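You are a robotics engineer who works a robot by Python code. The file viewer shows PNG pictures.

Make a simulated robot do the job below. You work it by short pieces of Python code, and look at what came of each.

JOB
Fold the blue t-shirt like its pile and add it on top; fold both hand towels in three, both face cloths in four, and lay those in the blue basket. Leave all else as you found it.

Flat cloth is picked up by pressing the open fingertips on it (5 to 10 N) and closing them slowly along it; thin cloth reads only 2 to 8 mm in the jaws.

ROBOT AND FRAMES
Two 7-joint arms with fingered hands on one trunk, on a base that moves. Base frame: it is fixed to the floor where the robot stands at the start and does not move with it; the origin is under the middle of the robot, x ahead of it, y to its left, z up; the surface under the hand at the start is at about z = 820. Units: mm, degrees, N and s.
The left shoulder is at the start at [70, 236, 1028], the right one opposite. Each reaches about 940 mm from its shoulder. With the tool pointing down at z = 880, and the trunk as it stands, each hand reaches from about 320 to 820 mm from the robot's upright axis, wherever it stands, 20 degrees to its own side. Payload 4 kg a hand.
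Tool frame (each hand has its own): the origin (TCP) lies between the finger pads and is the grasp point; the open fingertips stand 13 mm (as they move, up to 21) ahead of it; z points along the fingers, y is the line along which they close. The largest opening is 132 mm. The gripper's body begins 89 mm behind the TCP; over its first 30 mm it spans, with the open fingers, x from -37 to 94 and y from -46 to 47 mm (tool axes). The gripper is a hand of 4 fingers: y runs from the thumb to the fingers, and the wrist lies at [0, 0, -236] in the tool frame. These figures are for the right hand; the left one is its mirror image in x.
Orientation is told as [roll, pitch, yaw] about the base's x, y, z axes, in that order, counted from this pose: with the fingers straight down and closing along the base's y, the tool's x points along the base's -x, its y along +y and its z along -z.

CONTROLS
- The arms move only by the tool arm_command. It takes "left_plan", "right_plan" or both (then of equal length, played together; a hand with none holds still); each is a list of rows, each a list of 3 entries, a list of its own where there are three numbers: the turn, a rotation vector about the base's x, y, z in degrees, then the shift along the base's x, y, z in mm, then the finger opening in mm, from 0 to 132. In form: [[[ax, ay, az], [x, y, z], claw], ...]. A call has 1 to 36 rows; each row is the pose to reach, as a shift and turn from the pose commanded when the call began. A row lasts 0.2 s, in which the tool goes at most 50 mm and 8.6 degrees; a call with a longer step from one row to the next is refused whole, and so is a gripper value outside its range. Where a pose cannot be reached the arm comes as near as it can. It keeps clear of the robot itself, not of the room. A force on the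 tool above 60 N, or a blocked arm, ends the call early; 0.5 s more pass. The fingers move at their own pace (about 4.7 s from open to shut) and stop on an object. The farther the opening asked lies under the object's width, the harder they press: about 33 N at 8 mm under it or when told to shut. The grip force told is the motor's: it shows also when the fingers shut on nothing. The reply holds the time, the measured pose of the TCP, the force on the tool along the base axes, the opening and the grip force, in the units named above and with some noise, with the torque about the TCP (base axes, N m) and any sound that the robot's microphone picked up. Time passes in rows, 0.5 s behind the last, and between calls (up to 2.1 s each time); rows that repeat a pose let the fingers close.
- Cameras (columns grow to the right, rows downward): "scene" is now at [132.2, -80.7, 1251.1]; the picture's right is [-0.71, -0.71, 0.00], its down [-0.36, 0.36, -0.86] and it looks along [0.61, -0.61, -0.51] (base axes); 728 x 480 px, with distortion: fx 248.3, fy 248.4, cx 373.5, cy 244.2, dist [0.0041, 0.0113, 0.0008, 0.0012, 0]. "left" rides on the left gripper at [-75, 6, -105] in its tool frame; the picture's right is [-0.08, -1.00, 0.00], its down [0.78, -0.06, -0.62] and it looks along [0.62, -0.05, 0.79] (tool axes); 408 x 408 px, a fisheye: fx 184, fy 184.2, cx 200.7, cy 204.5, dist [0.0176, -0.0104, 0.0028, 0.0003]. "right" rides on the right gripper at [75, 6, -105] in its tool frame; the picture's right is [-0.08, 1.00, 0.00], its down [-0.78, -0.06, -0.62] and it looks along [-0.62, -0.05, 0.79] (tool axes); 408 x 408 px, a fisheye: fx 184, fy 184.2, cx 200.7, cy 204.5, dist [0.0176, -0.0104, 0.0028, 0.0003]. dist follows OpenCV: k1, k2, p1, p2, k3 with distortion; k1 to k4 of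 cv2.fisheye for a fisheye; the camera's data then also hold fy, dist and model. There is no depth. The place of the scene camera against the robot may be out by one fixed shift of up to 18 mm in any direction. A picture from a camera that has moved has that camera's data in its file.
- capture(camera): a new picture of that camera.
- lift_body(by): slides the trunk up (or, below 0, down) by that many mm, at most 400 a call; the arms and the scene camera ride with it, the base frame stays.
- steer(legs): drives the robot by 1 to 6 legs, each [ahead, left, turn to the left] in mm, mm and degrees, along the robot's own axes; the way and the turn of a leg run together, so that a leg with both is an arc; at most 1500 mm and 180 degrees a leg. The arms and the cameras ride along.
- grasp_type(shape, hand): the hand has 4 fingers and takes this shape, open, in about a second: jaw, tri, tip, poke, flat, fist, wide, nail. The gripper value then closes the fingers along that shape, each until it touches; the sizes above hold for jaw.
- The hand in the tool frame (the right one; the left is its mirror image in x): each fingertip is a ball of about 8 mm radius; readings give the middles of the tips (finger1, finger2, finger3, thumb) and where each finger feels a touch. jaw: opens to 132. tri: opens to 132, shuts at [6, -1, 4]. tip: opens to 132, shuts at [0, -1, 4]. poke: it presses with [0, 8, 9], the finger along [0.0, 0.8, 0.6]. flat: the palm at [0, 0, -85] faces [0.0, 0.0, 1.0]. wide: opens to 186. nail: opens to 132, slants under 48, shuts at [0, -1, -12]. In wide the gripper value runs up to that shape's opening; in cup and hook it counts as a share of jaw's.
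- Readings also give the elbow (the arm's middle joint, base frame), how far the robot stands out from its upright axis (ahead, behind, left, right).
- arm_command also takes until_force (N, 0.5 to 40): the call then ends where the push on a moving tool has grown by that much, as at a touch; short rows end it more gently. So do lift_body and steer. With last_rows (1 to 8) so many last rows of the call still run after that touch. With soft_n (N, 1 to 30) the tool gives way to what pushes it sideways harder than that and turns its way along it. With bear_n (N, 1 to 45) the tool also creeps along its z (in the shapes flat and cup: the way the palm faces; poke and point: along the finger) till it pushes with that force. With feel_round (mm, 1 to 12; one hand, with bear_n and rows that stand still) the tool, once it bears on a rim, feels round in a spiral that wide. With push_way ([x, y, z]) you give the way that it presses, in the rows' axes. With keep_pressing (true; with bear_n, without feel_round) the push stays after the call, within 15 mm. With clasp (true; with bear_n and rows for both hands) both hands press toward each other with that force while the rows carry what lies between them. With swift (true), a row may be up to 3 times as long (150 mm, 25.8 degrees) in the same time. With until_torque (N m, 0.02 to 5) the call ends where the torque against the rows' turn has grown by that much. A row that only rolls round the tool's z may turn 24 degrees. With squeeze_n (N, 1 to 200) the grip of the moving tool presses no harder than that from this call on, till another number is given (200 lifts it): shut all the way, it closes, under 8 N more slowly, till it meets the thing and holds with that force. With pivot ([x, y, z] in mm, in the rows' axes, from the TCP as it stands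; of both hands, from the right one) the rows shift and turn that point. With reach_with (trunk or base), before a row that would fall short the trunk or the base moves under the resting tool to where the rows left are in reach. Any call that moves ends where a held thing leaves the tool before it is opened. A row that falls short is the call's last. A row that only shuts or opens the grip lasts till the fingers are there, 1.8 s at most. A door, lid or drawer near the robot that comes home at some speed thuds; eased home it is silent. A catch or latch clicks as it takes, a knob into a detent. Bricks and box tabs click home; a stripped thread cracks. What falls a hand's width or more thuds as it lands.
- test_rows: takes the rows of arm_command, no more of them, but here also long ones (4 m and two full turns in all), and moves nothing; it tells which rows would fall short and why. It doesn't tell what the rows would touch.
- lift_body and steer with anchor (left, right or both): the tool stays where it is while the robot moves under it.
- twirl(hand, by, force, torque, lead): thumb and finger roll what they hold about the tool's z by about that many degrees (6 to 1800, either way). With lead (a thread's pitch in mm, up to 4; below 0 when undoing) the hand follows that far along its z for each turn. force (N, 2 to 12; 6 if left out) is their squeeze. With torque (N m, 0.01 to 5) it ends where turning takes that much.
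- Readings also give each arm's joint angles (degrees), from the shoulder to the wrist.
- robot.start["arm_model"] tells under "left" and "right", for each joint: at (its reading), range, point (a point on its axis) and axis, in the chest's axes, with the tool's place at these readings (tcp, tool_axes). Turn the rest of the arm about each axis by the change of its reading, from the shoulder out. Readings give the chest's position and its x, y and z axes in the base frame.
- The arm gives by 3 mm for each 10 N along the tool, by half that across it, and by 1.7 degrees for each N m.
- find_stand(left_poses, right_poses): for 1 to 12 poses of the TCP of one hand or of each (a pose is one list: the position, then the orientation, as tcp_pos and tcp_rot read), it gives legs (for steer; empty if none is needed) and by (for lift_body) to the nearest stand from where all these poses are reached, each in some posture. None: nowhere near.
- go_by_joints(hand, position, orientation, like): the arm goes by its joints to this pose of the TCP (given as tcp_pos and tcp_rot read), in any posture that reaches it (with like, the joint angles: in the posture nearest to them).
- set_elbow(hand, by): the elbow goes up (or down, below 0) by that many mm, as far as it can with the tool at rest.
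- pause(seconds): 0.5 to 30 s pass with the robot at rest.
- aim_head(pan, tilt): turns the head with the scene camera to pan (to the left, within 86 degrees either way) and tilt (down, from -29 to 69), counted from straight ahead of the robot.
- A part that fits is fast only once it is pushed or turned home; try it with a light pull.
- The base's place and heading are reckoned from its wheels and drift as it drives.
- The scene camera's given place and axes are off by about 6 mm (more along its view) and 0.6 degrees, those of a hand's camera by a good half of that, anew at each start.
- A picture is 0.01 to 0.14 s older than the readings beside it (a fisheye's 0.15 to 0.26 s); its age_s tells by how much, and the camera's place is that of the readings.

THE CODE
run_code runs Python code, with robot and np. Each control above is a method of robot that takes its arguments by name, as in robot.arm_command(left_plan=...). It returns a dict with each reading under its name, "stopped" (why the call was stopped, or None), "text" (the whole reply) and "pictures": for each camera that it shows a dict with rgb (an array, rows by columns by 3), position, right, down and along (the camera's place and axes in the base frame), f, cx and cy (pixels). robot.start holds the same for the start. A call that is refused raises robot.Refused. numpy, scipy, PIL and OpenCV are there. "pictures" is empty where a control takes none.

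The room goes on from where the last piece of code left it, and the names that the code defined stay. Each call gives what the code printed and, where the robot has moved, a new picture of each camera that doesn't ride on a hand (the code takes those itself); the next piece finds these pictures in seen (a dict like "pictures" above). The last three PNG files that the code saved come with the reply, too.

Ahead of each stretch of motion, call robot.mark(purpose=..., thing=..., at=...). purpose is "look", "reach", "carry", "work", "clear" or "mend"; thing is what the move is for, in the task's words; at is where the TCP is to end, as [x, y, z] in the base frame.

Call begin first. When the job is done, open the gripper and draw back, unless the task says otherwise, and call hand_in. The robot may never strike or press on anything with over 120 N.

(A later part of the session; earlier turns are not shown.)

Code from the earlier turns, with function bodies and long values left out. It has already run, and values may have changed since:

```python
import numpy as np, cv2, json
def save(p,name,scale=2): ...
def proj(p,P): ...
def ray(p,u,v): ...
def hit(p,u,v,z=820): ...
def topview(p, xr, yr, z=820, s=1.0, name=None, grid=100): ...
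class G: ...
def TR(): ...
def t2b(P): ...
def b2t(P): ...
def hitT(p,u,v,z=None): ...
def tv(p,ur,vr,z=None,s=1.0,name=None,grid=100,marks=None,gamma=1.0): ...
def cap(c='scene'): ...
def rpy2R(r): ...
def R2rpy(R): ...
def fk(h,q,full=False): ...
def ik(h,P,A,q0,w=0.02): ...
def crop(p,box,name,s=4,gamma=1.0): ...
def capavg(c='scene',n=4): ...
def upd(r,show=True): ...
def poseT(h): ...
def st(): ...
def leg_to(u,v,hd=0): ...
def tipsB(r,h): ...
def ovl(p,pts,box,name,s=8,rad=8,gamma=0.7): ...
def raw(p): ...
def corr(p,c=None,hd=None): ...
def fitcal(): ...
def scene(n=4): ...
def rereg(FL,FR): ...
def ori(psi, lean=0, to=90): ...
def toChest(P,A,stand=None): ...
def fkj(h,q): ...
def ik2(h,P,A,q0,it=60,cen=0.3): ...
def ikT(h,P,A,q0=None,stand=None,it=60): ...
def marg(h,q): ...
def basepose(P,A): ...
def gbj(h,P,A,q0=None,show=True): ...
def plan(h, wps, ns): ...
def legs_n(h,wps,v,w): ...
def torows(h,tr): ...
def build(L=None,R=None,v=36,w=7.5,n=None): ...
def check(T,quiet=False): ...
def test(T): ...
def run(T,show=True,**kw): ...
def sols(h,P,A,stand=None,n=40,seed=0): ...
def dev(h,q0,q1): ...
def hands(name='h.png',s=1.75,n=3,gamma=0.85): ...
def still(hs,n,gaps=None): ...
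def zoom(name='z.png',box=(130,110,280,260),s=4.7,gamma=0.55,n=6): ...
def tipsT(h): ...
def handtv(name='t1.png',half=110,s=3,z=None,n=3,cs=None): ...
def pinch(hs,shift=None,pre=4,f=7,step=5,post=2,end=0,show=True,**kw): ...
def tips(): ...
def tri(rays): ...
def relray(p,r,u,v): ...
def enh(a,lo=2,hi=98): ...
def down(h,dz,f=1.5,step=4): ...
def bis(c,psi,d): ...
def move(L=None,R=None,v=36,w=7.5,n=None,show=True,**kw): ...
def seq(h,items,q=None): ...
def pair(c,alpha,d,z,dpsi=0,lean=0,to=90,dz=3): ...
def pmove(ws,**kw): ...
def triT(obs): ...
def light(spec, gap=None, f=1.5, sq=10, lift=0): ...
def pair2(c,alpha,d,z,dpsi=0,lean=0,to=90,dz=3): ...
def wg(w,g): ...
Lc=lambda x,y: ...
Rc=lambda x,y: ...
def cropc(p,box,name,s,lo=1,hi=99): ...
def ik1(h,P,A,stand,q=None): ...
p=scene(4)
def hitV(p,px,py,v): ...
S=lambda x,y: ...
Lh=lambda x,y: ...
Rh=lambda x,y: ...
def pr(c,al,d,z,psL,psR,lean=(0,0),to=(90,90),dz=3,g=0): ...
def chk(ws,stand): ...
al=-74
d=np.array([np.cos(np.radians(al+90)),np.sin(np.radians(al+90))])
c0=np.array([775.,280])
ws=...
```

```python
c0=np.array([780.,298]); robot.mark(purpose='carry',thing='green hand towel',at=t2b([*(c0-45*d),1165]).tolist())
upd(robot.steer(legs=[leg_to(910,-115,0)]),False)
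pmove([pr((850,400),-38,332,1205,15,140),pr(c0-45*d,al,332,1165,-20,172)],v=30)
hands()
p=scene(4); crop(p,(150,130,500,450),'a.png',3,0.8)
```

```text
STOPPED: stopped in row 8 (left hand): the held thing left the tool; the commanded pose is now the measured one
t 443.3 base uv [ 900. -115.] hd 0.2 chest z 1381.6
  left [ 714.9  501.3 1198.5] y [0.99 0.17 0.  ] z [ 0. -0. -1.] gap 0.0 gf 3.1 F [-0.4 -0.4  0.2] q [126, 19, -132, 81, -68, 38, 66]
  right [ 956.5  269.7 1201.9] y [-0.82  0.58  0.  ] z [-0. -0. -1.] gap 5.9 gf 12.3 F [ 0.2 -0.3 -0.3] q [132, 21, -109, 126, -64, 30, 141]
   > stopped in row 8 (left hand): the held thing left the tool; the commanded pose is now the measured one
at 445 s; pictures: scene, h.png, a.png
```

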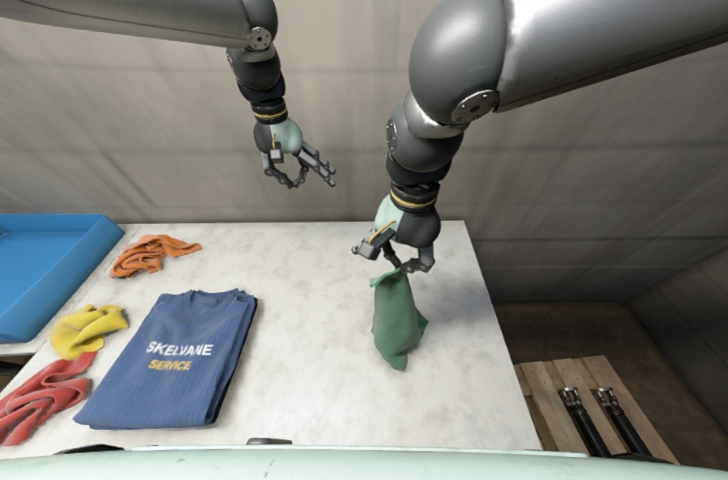

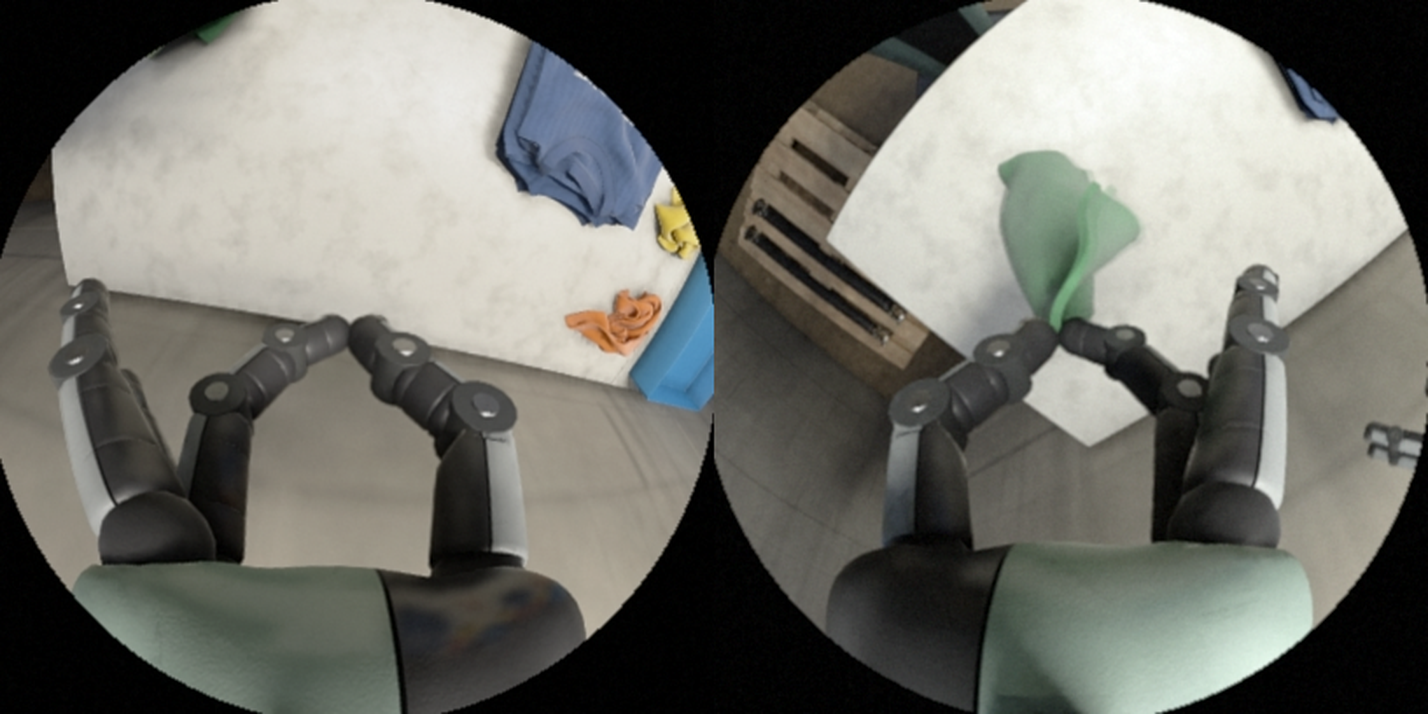

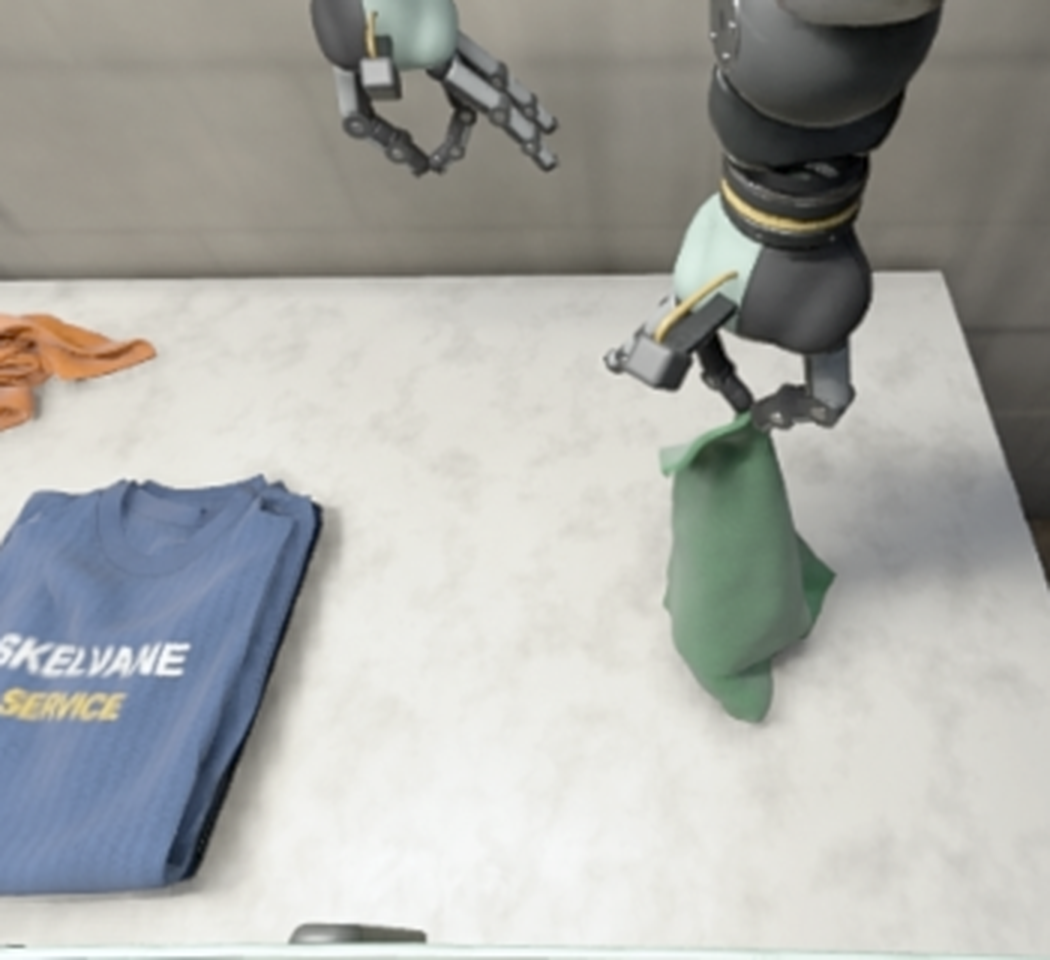

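```python
p=scene(12); G.R=capavg('right',12); G.L=capavg('left',4)
cropc(p,(350,255,450,380),'a.png',8,1,60)
cropc(G.R,(140,70,270,210),'b.png',8,1,70)
```

```text
at 446 s; pictures: a.png, b.png
```

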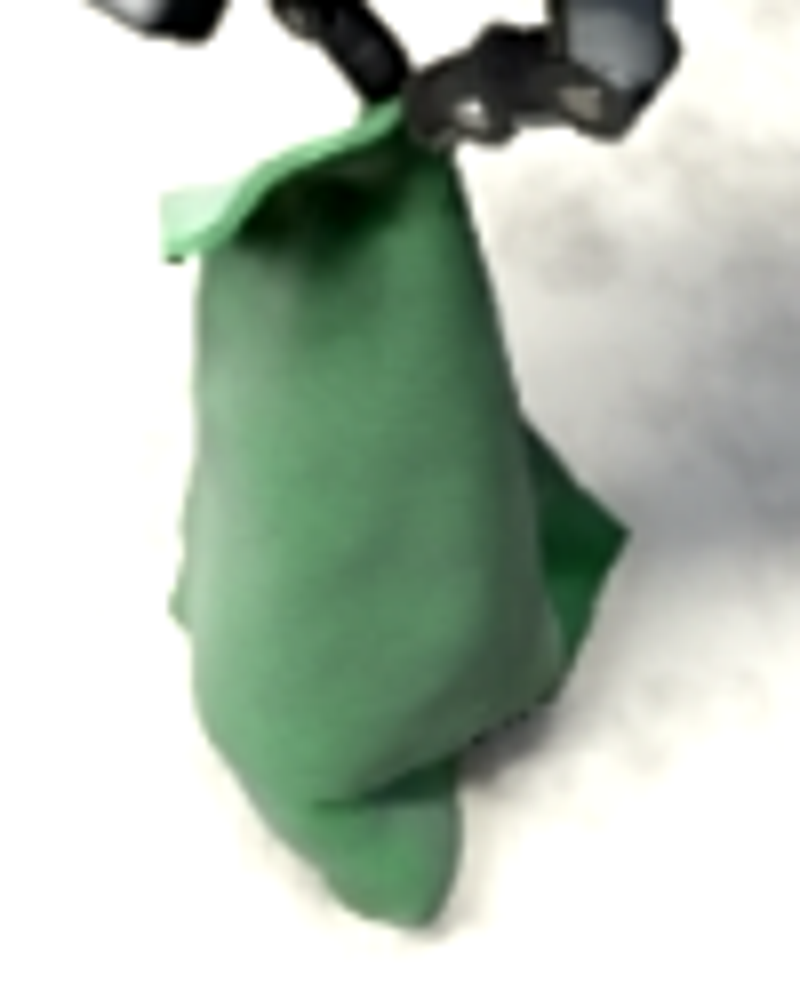

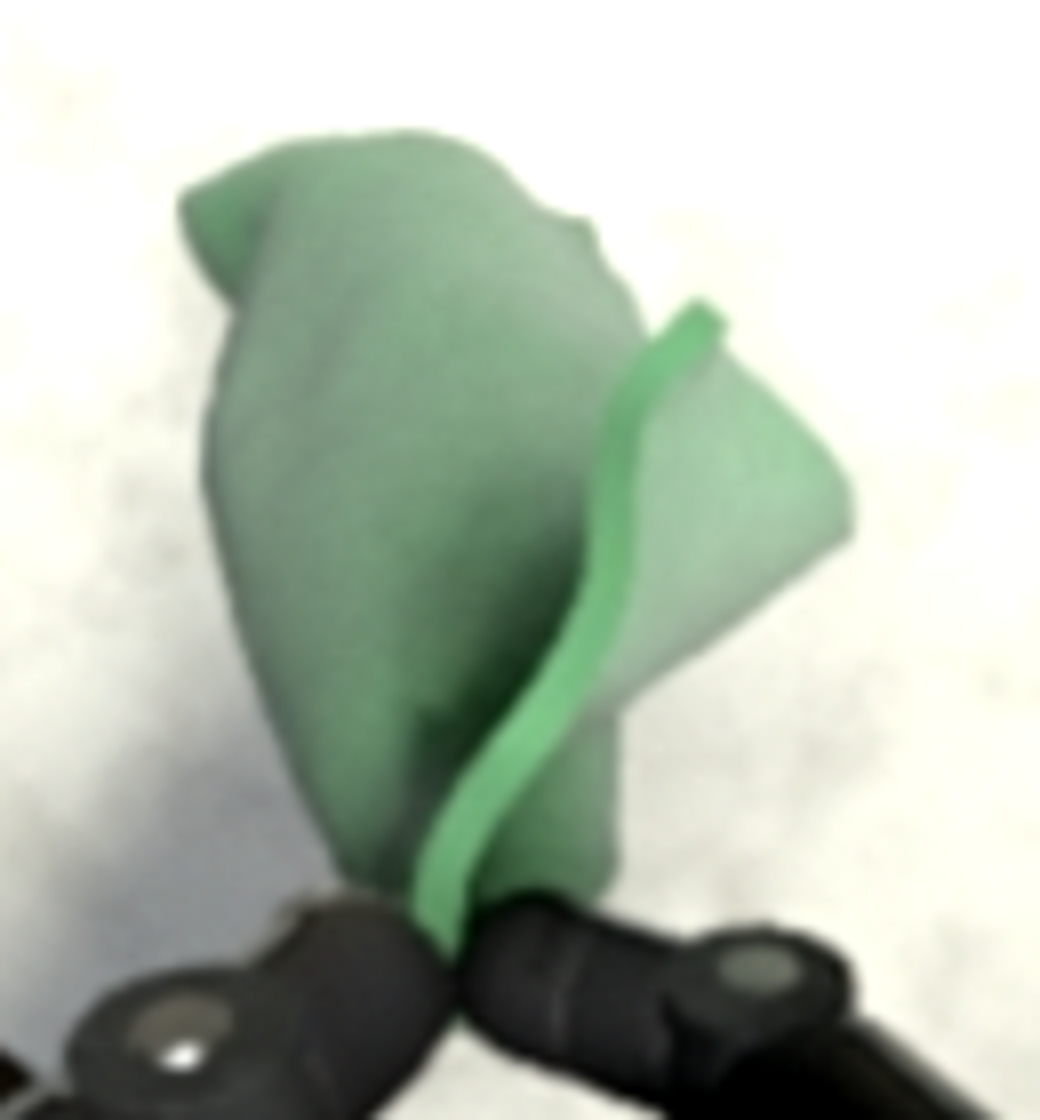

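```python
S=lambda x,y:(p,350+x/8,255+y/8); Rc=lambda x,y:(G.R,140+x/8,70+y/8)
print('A',triT([S(172,258),Rc(712,310)]))
print('bend',triT([S(163,195),Rc(850,530)]))
print('D?',triT([S(172,610),Rc(590,222)]))
print('bottom',triT([S(410,925),Rc(183,200)]))
print('B on table',hitT(*S(628,533),825).round(), hitT(*S(628,533),900).round())
for lean in (45,60):
    for P in ((790,330,960),(860,300,940)):
        seq('left',[((900,-115,0,1381),np.array(P,float),ori(70,lean,-20))])
```

```text
A (array([ 904.,  240., 1175.]), [0.7, 0.7])
bend (array([ 904.,  282., 1131.]), [2.7, 2.7])
D? (array([907., 256., 905.]), [2.8, 2.8])
bottom (array([989., 175., 849.]), [7.1, 7.1])
B on table [1077.  313.  825.] [1060.  284.  900.]
   left (900, -115, 0, 1381) [790. 330. 960.] err 0 0 m 40 [78, 49, -107, 97, -43, 29, 121]
   left (900, -115, 0, 1381) [860. 300. 940.] err 0 0 m 42 [73, 43, -105, 101, -39, 20, 127]
   left (900, -115, 0, 1381) [790. 330. 960.] err 0 0 m 43 [70, 49, -104, 88, -39, 45, 115]
   left (900, -115, 0, 1381) [860. 300. 940.] err 0 0 m 45 [65, 44, -102, 93, -34, 36, 120]
at 446 s; pictures: none, as the robot has not moved
```

```python
robot.mark(purpose='mend',thing='green hand towel',at=t2b([800,320,965]).tolist())
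move(L=[((730,420,1080),ori(38,28,-28),35),((795,320,965),ori(62,55,-28),60)],v=34)
G.L=capavg('left',8); p=scene(6)
crop(G.L,(0,0,408,408),'a.png',2.6,0.8); crop(p,(250,230,470,390),'b.png',5,0.8)
```

```text
t 448.8 base uv [ 900. -115.] hd 0.2 chest z 1381.9
  left [794.2 319.6 965.1] y [ 0.47  0.88 -0.  ] z [ 0.72 -0.39 -0.57] gap 59.4 gf 0.1 F [-0.2 -0.1  0.4] q [79, 45, -112, 90, -42, 44, 112]
  right [ 955.3  269.8 1201.8] y [-0.82  0.58 -0.  ] z [-0. -0. -1.] gap 5.9 gf 12.1 F [ 0.3 -0.2 -0.6] q [132, 21, -109, 126, -64, 30, 141]
at 449 s; pictures: scene, a.png, b.png
```

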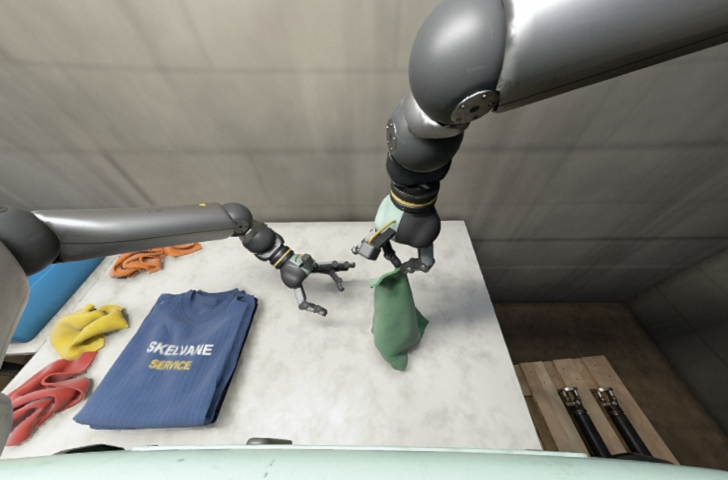

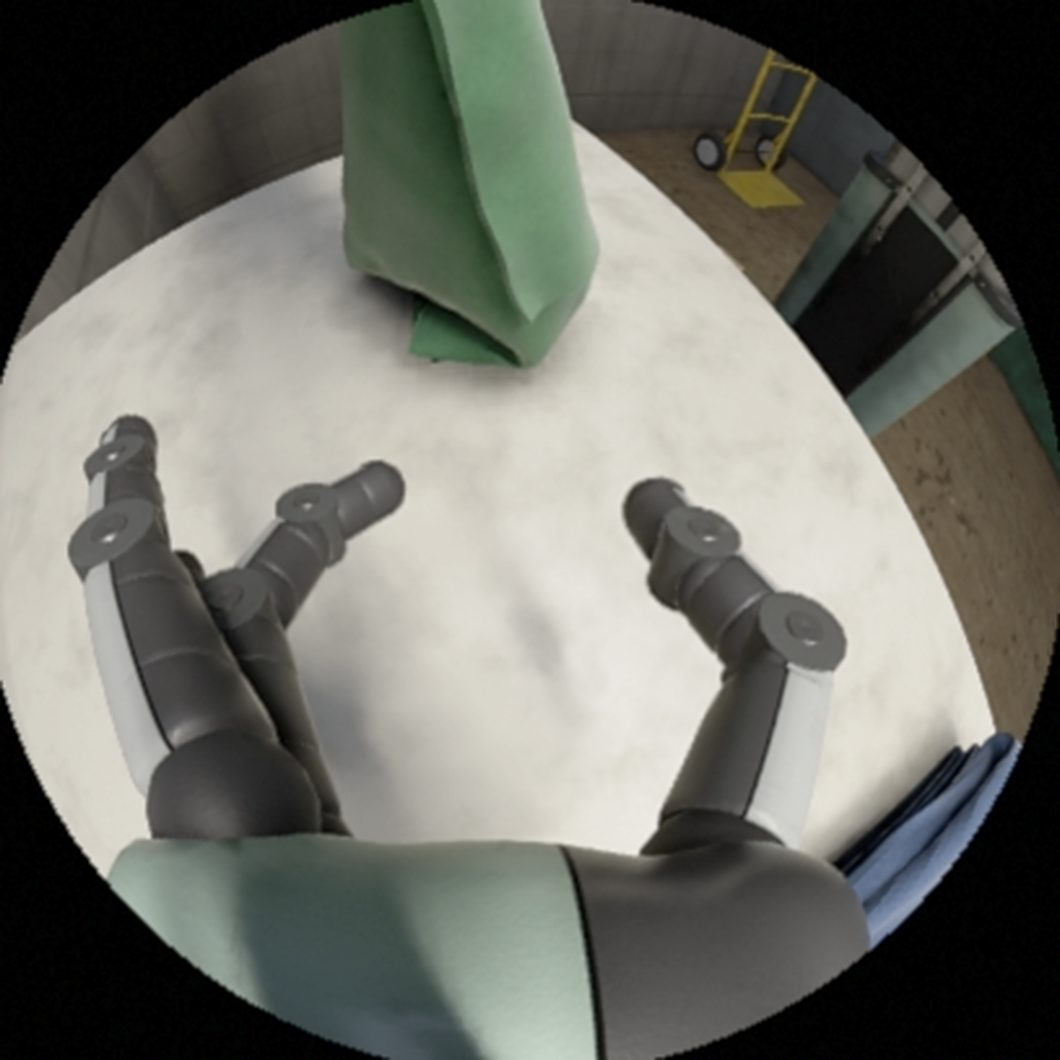

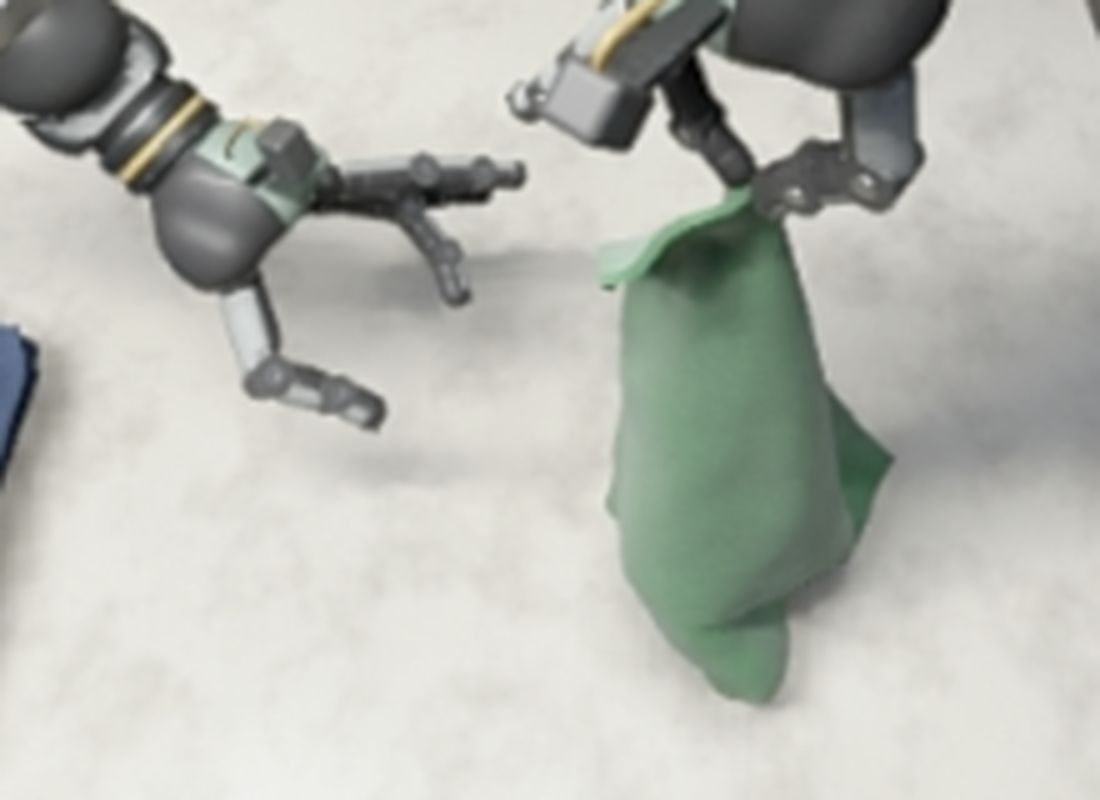

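```python
G.L=capavg('left',16); G.R=capavg('right',8)
cropc(G.L,(120,0,250,150),'a.png',7,1,60)
Lc=lambda x,y:(G.L,x/2.6,y/2.6); S=lambda x,y:(p,250+x/5,230+y/5)
print('D',triT([Lc(530,320),S(608,505)]),triT([Lc(530,320),Rc(590,222)]),triT([Lc(530,320),S(608,505),Rc(590,222)]))
print('C',hitT(G.L,410/2.6,352/2.6,826).round(),'bottom fold',hitT(G.L,530/2.6,365/2.6,828).round())
print('edge',triT([Lc(495,250),S(615,440)]))
```

```text
D (array([903., 258., 901.]), [0.2, 0.2]) (array([908., 256., 896.]), [1.2, 1.2]) (array([906., 257., 899.]), [1.1, 2.6, 3.2])
C [968. 309. 826.] bottom fold [923. 241. 828.]
edge (array([907., 275., 949.]), [1.0, 1.0])
at 449 s; pictures: a.png
```

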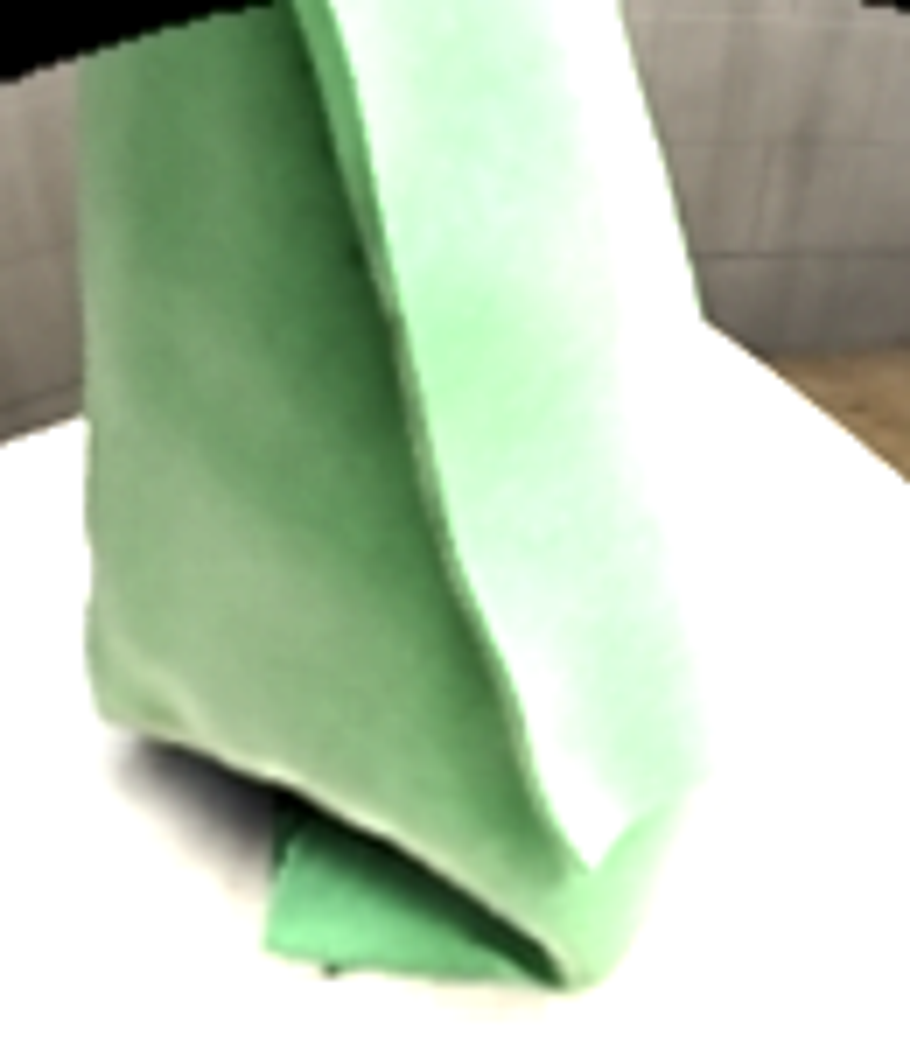

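```python
T=np.array([916,251,921.]); az=-42; dv=np.array([np.cos(np.radians(az)),np.sin(np.radians(az)),0])
robot.mark(purpose='mend',thing='green hand towel',at=t2b(T).tolist())
move(L=[(T-70*dv+[0,0,14],ori(az+90,55,az),46),(T-32*dv+[0,0,3],None,42)],v=24)
G.L=capavg('left',8); p=scene(6)
crop(G.L,(70,0,330,260),'a.png',4,0.8); crop(p,(300,250,470,390),'b.png',6,0.8)
```

```text
t 450.6 base uv [ 900. -115.] hd 0.2 chest z 1381.8
  left [892.5 272.9 923.9] y [0.67 0.74 0.01] z [ 0.62 -0.54 -0.57] gap 41.4 gf 0.0 F [-0.3 -0.1  0.6] q [74, 28, -113, 84, -43, 42, 108]
  right [ 955.9  270.1 1202. ] y [-0.82  0.58 -0.  ] z [-0. -0. -1.] gap 5.9 gf 12.1 F [ 0.2 -0.2 -0.5] q [132, 21, -109, 126, -64, 30, 141]
at 451 s; pictures: scene, a.png, b.png
```

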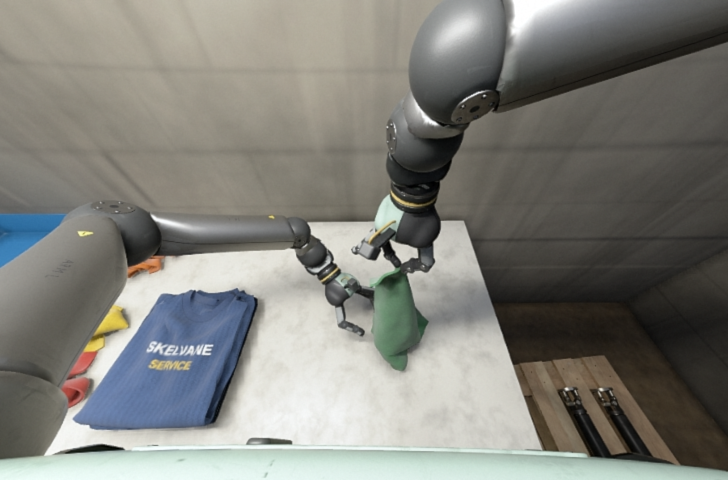

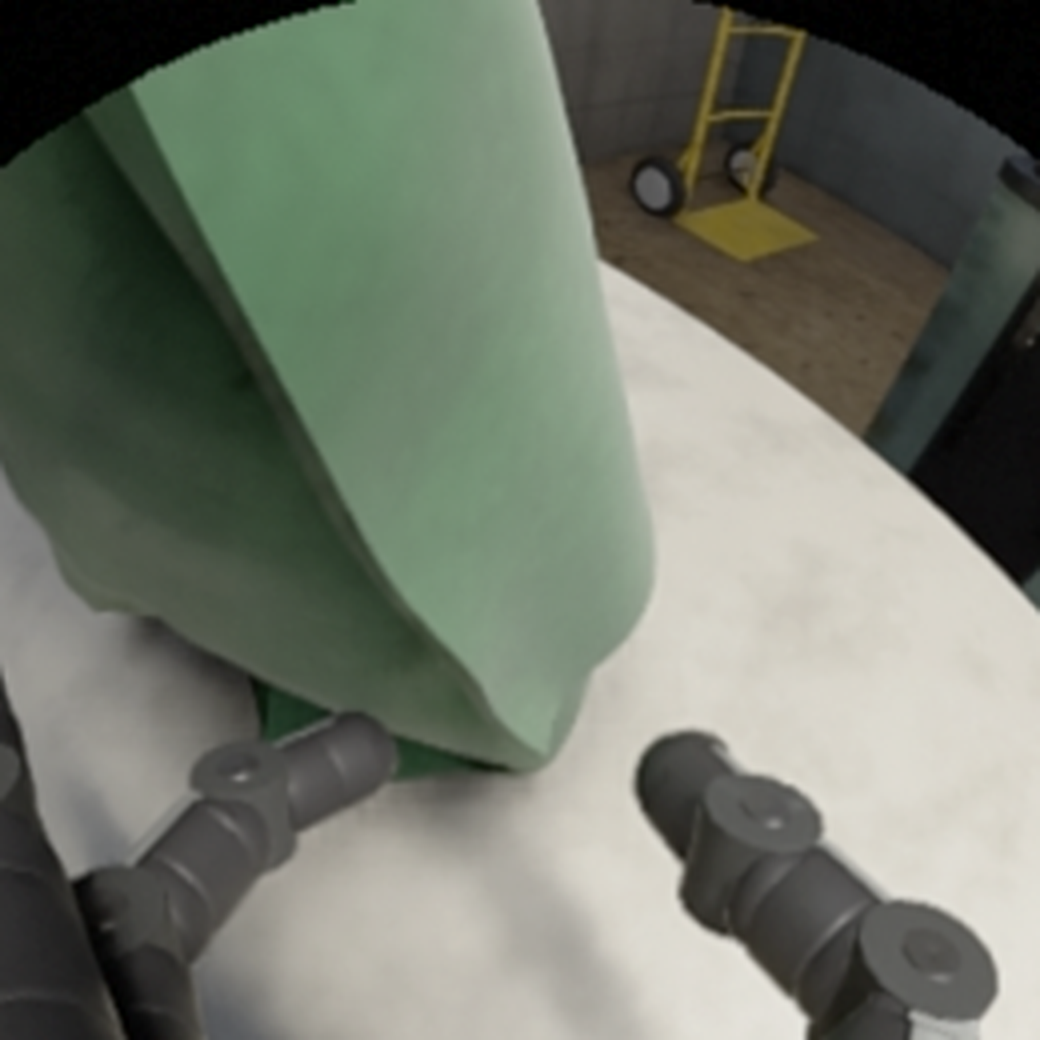

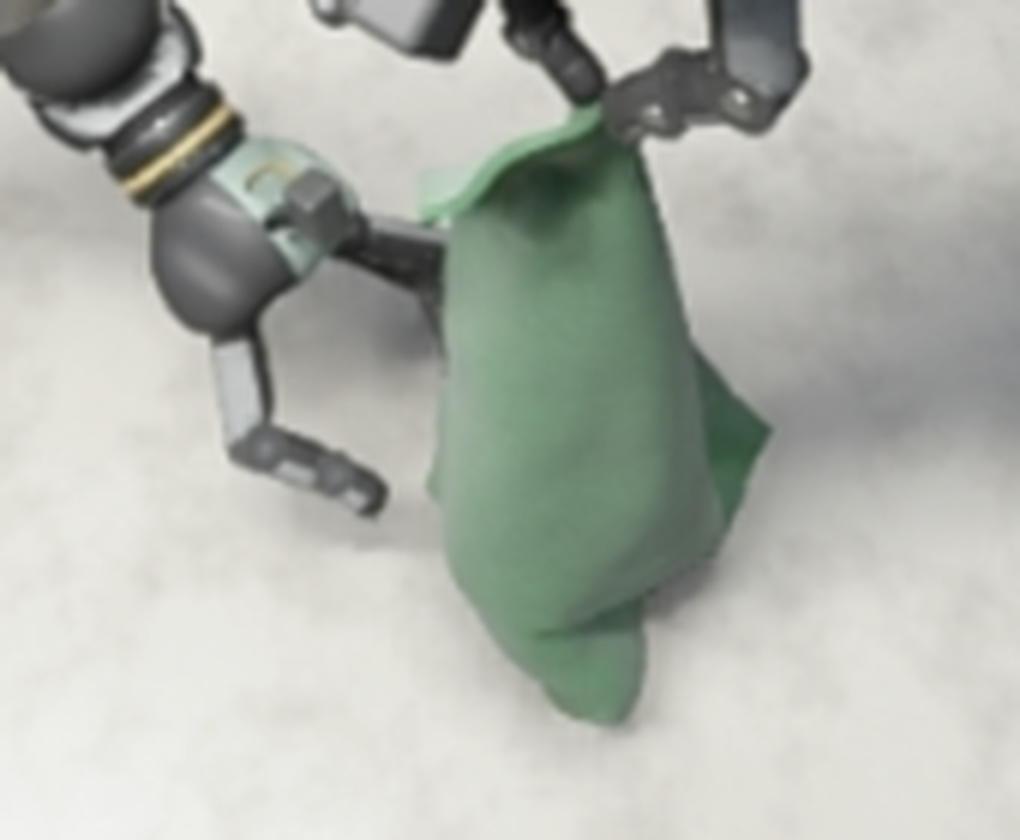

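```python
T=np.array([918,248,920.])
move(L=[(T,None,40)],v=14,show=False)
move(L=[(None,None,0)],n=[7],squeeze_n=12)
robot.mark(purpose='carry',thing='green hand towel',at=t2b([800,400,1240]).tolist())
move(L=[((860,280,1010),ori(50,40,-42),0),((800,350,1150),ori(58,15,-40),0)],R=[((975,290,1205),ori(140),0),((1015,345,1215),ori(130),0)],v=30)
hands(); p=scene(4); crop(p,(220,150,520,400),'a.png',4,0.8)
```

```text
t 454.1 base uv [ 900. -115.] hd 0.2 chest z 1381.7
  left [918.4 248.2 920.4] y [0.67 0.74 0.01] z [ 0.62 -0.54 -0.57] gap 13.2 gf 11.4 F [-0.2 -0.2  0.7] q [73, 28, -112, 88, -40, 38, 112]
  right [ 955.9  269.9 1202. ] y [-0.82  0.58 -0.  ] z [-0. -0. -1.] gap 5.9 gf 12.0 F [ 0.3  0.  -0.9] q [132, 21, -109, 126, -64, 30, 141]
t 457.2 base uv [ 900. -115.] hd 0.2 chest z 1381.4
  left [ 799.8  350.  1149.7] y [ 0.53  0.84 -0.04] z [ 0.19 -0.17 -0.97] gap 10.6 gf 12.1 F [-0.1 -0.4 -0.3] q [113, 34, -107, 109, -71, 29, 135]
  right [1015.3  345.5 1214.1] y [-0.64  0.77 -0.  ] z [ 0. -0. -1.] gap 5.9 gf 12.2 F [-0.  -0.4  0. ] q [133, 27, -116, 116, -68, 31, 136]
at 459 s; pictures: scene, h.png, a.png
```

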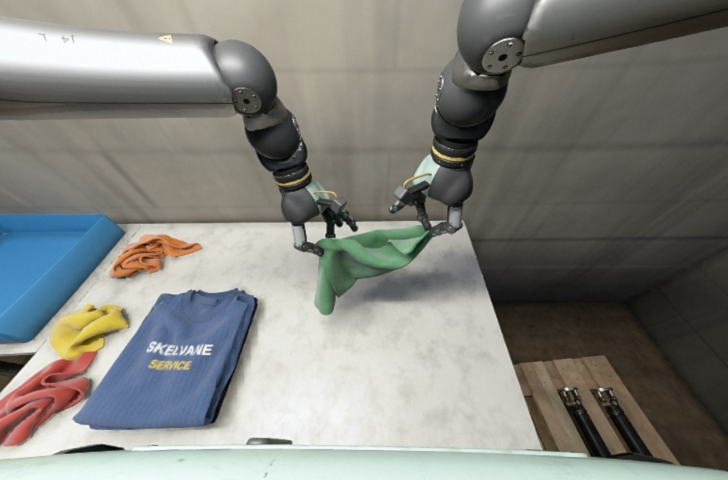

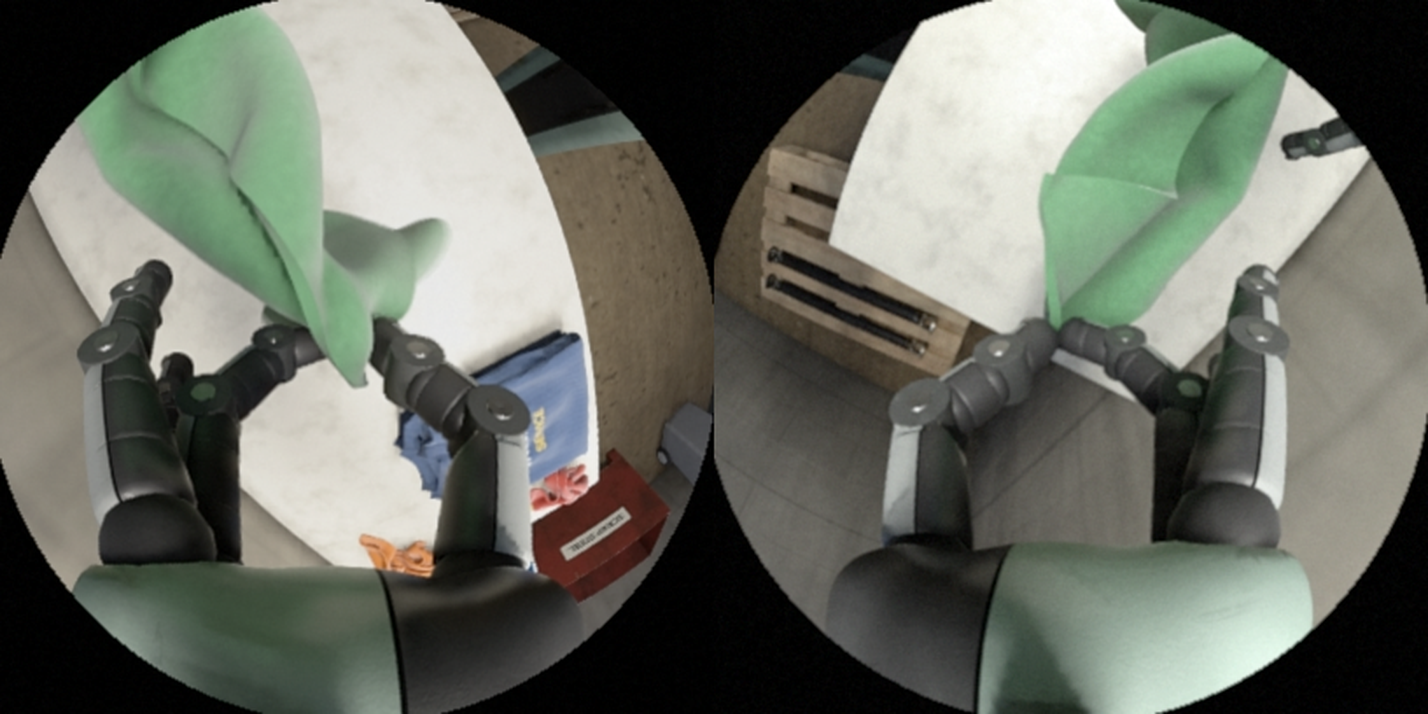

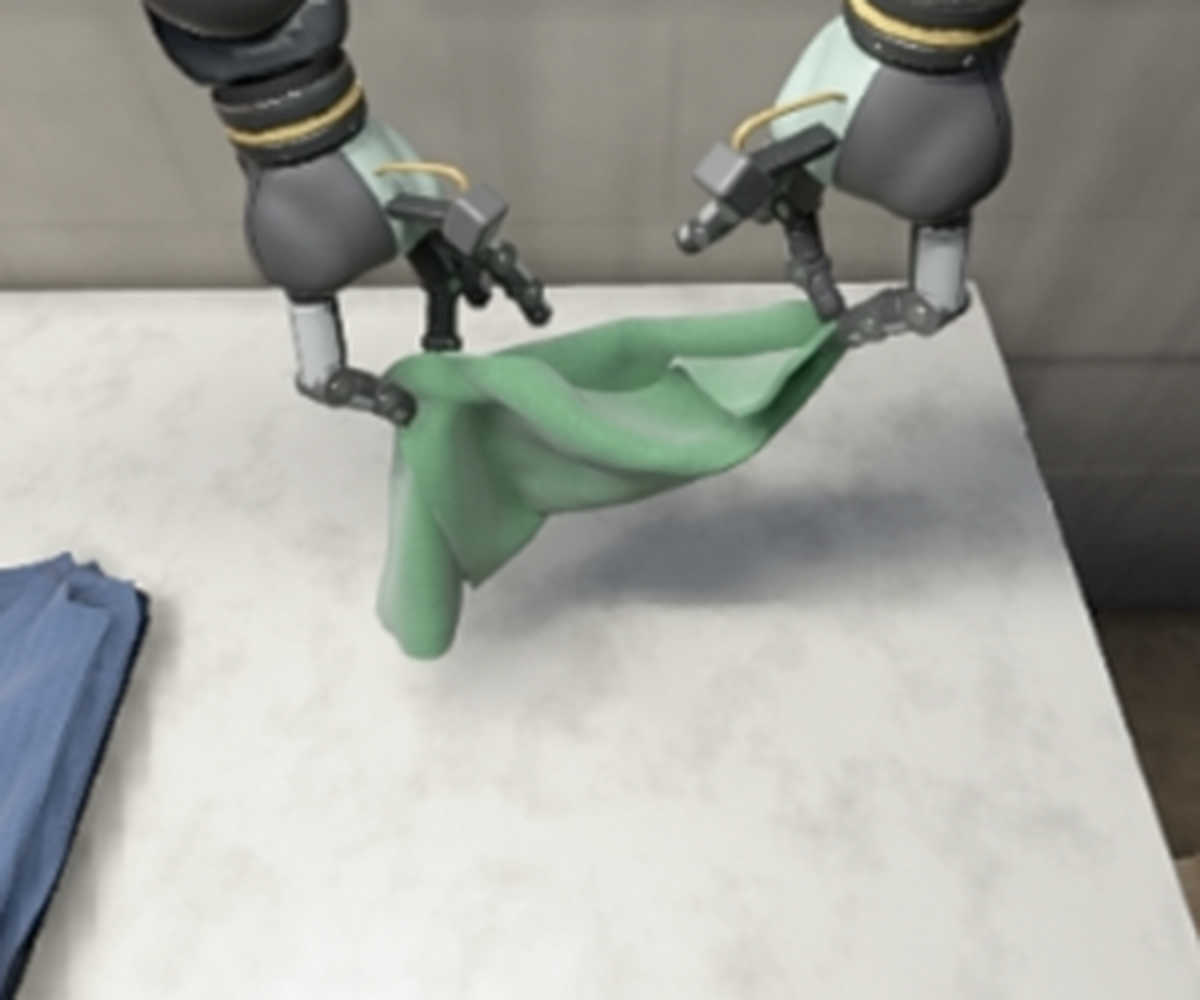

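```python
G.L=capavg('left',12); G.R=capavg('right',12); p=scene(12)
cropc(G.L,(40,0,280,240),'a.png',4.5,1,80); cropc(G.R,(170,0,350,200),'b.png',5,1,80); cropc(p,(300,205,450,325),'c.png',8,1,70)
```

```text
at 460 s; pictures: a.png, b.png, c.png
```

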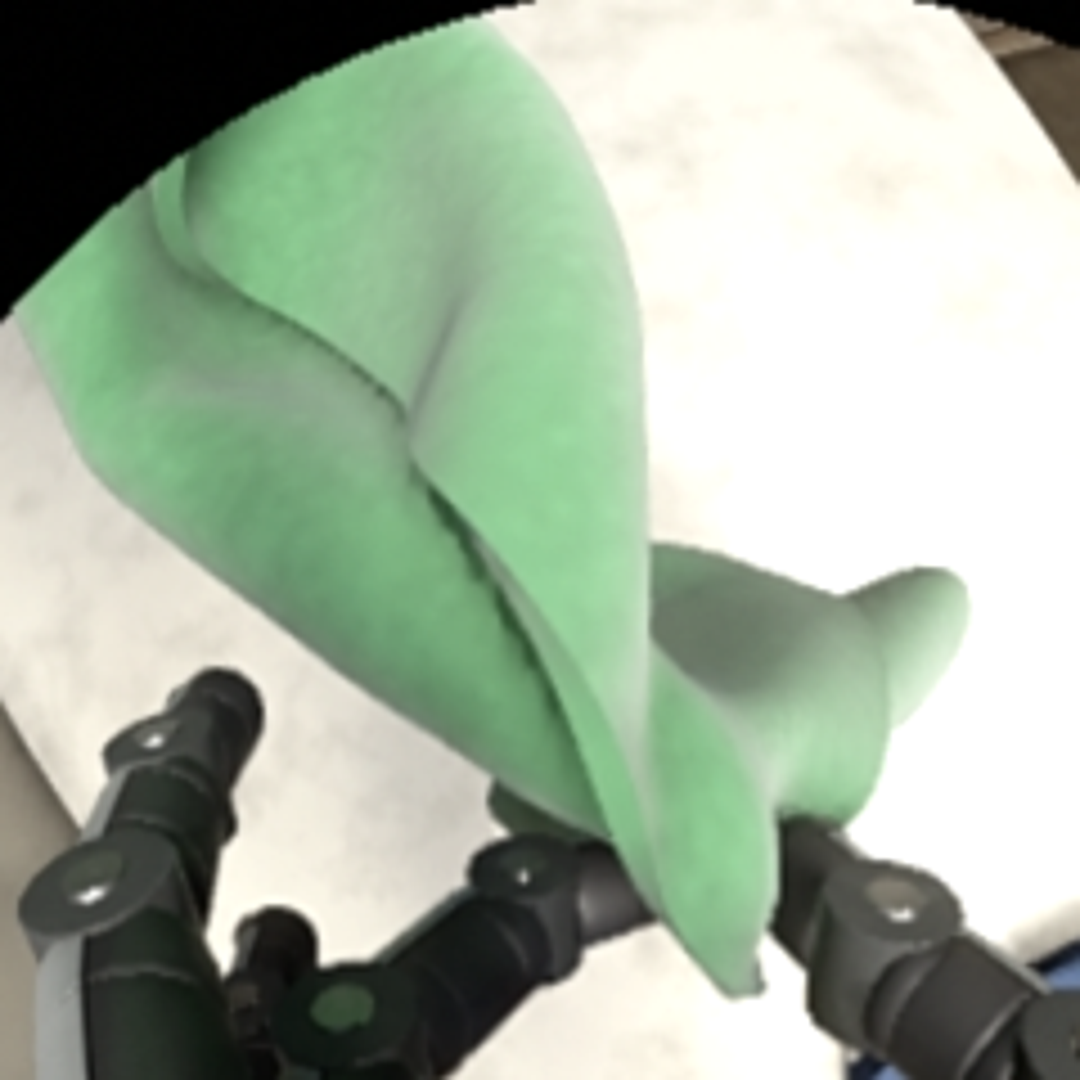

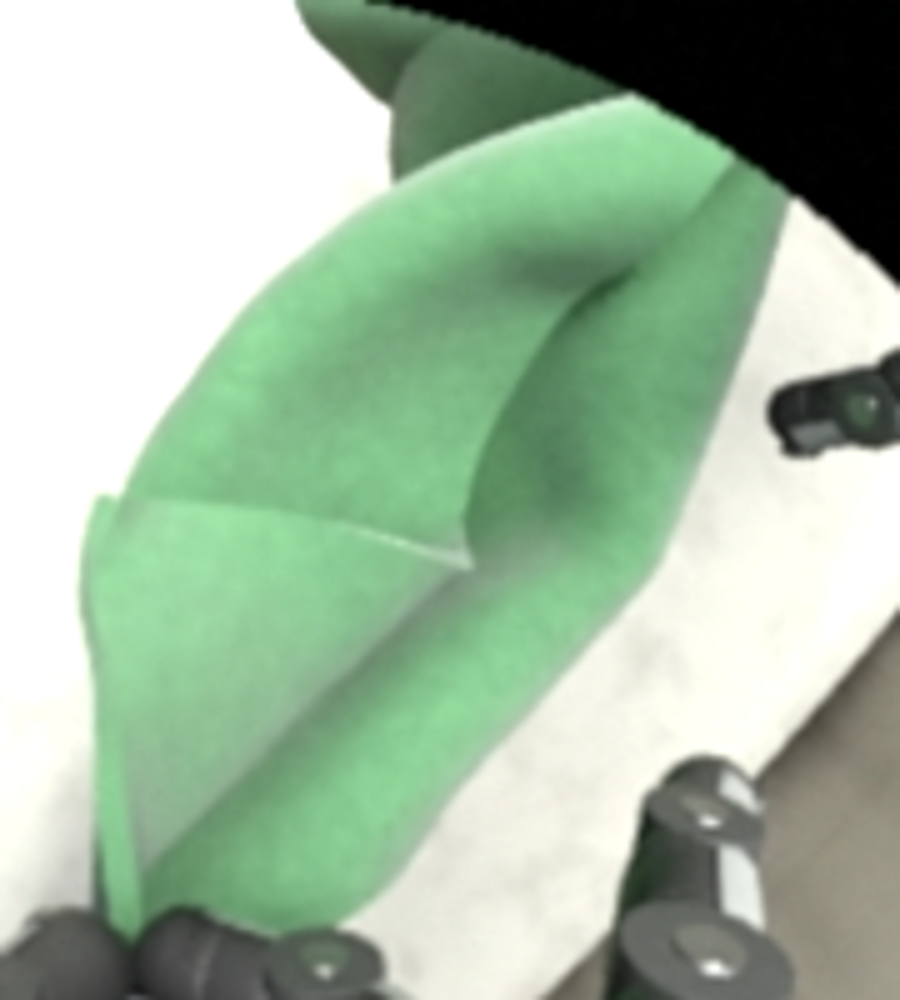

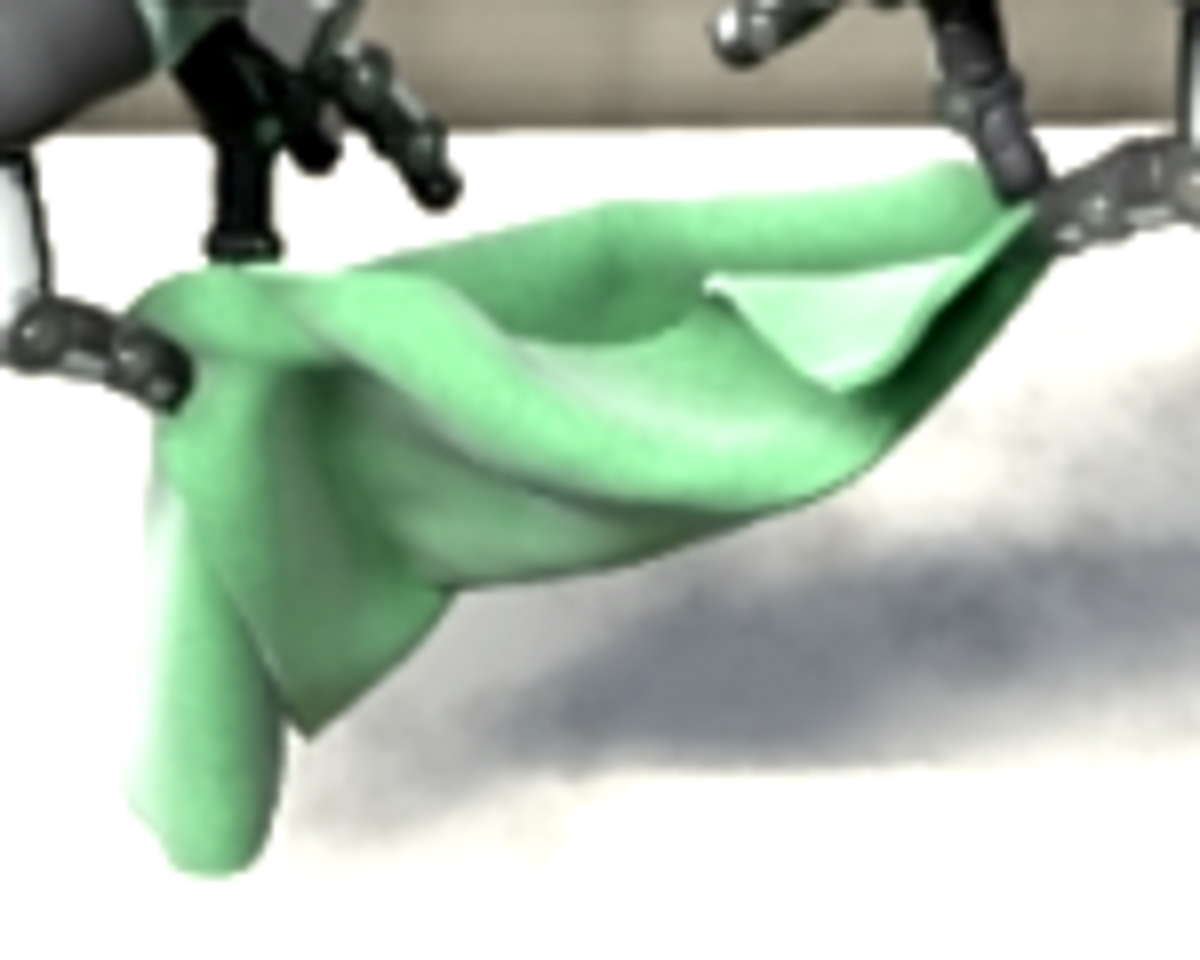

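```python
robot.mark(purpose='mend',thing='green hand towel',at=t2b([925,335,1015]).tolist())
T=np.array([950,308,1015.])
move(L=[((850,335,1080),ori(52,35,-42),0),(T,ori(48,55,-42),0)],R=[((1005,338,1255),ori(137),0),((1000,330,1292),ori(145),0)],v=30,show=False)
move(L=[(T,None,30),(T-45*dv,None,34)],n=[5,3])
G.L=capavg('left',8); p=scene(6); G.R=capavg('right',4)
crop(G.L,(70,0,330,260),'a.png',4,0.8); crop(p,(320,170,490,370),'b.png',5,0.8); crop(G.R,(100,20,320,240),'c.png',4,0.8)
```

```text
t 465.3 base uv [ 900. -115.] hd 0.2 chest z 1382.1
  left [ 916.3  338.2 1015.1] y [0.66 0.75 0.  ] z [ 0.61 -0.54 -0.58] gap 33.9 gf 0.0 F [-0.1  0.1  0.5] q [83, 24, -108, 79, -50, 50, 112]
  right [ 998.9  329.9 1292. ] y [-0.82  0.57 -0.  ] z [ 0. -0. -1.] gap 5.9 gf 11.9 F [ 0.3 -0.1 -1. ] q [141, 24, -113, 113, -72, 42, 121]
at 467 s; pictures: scene, a.png, b.png, c.png
```

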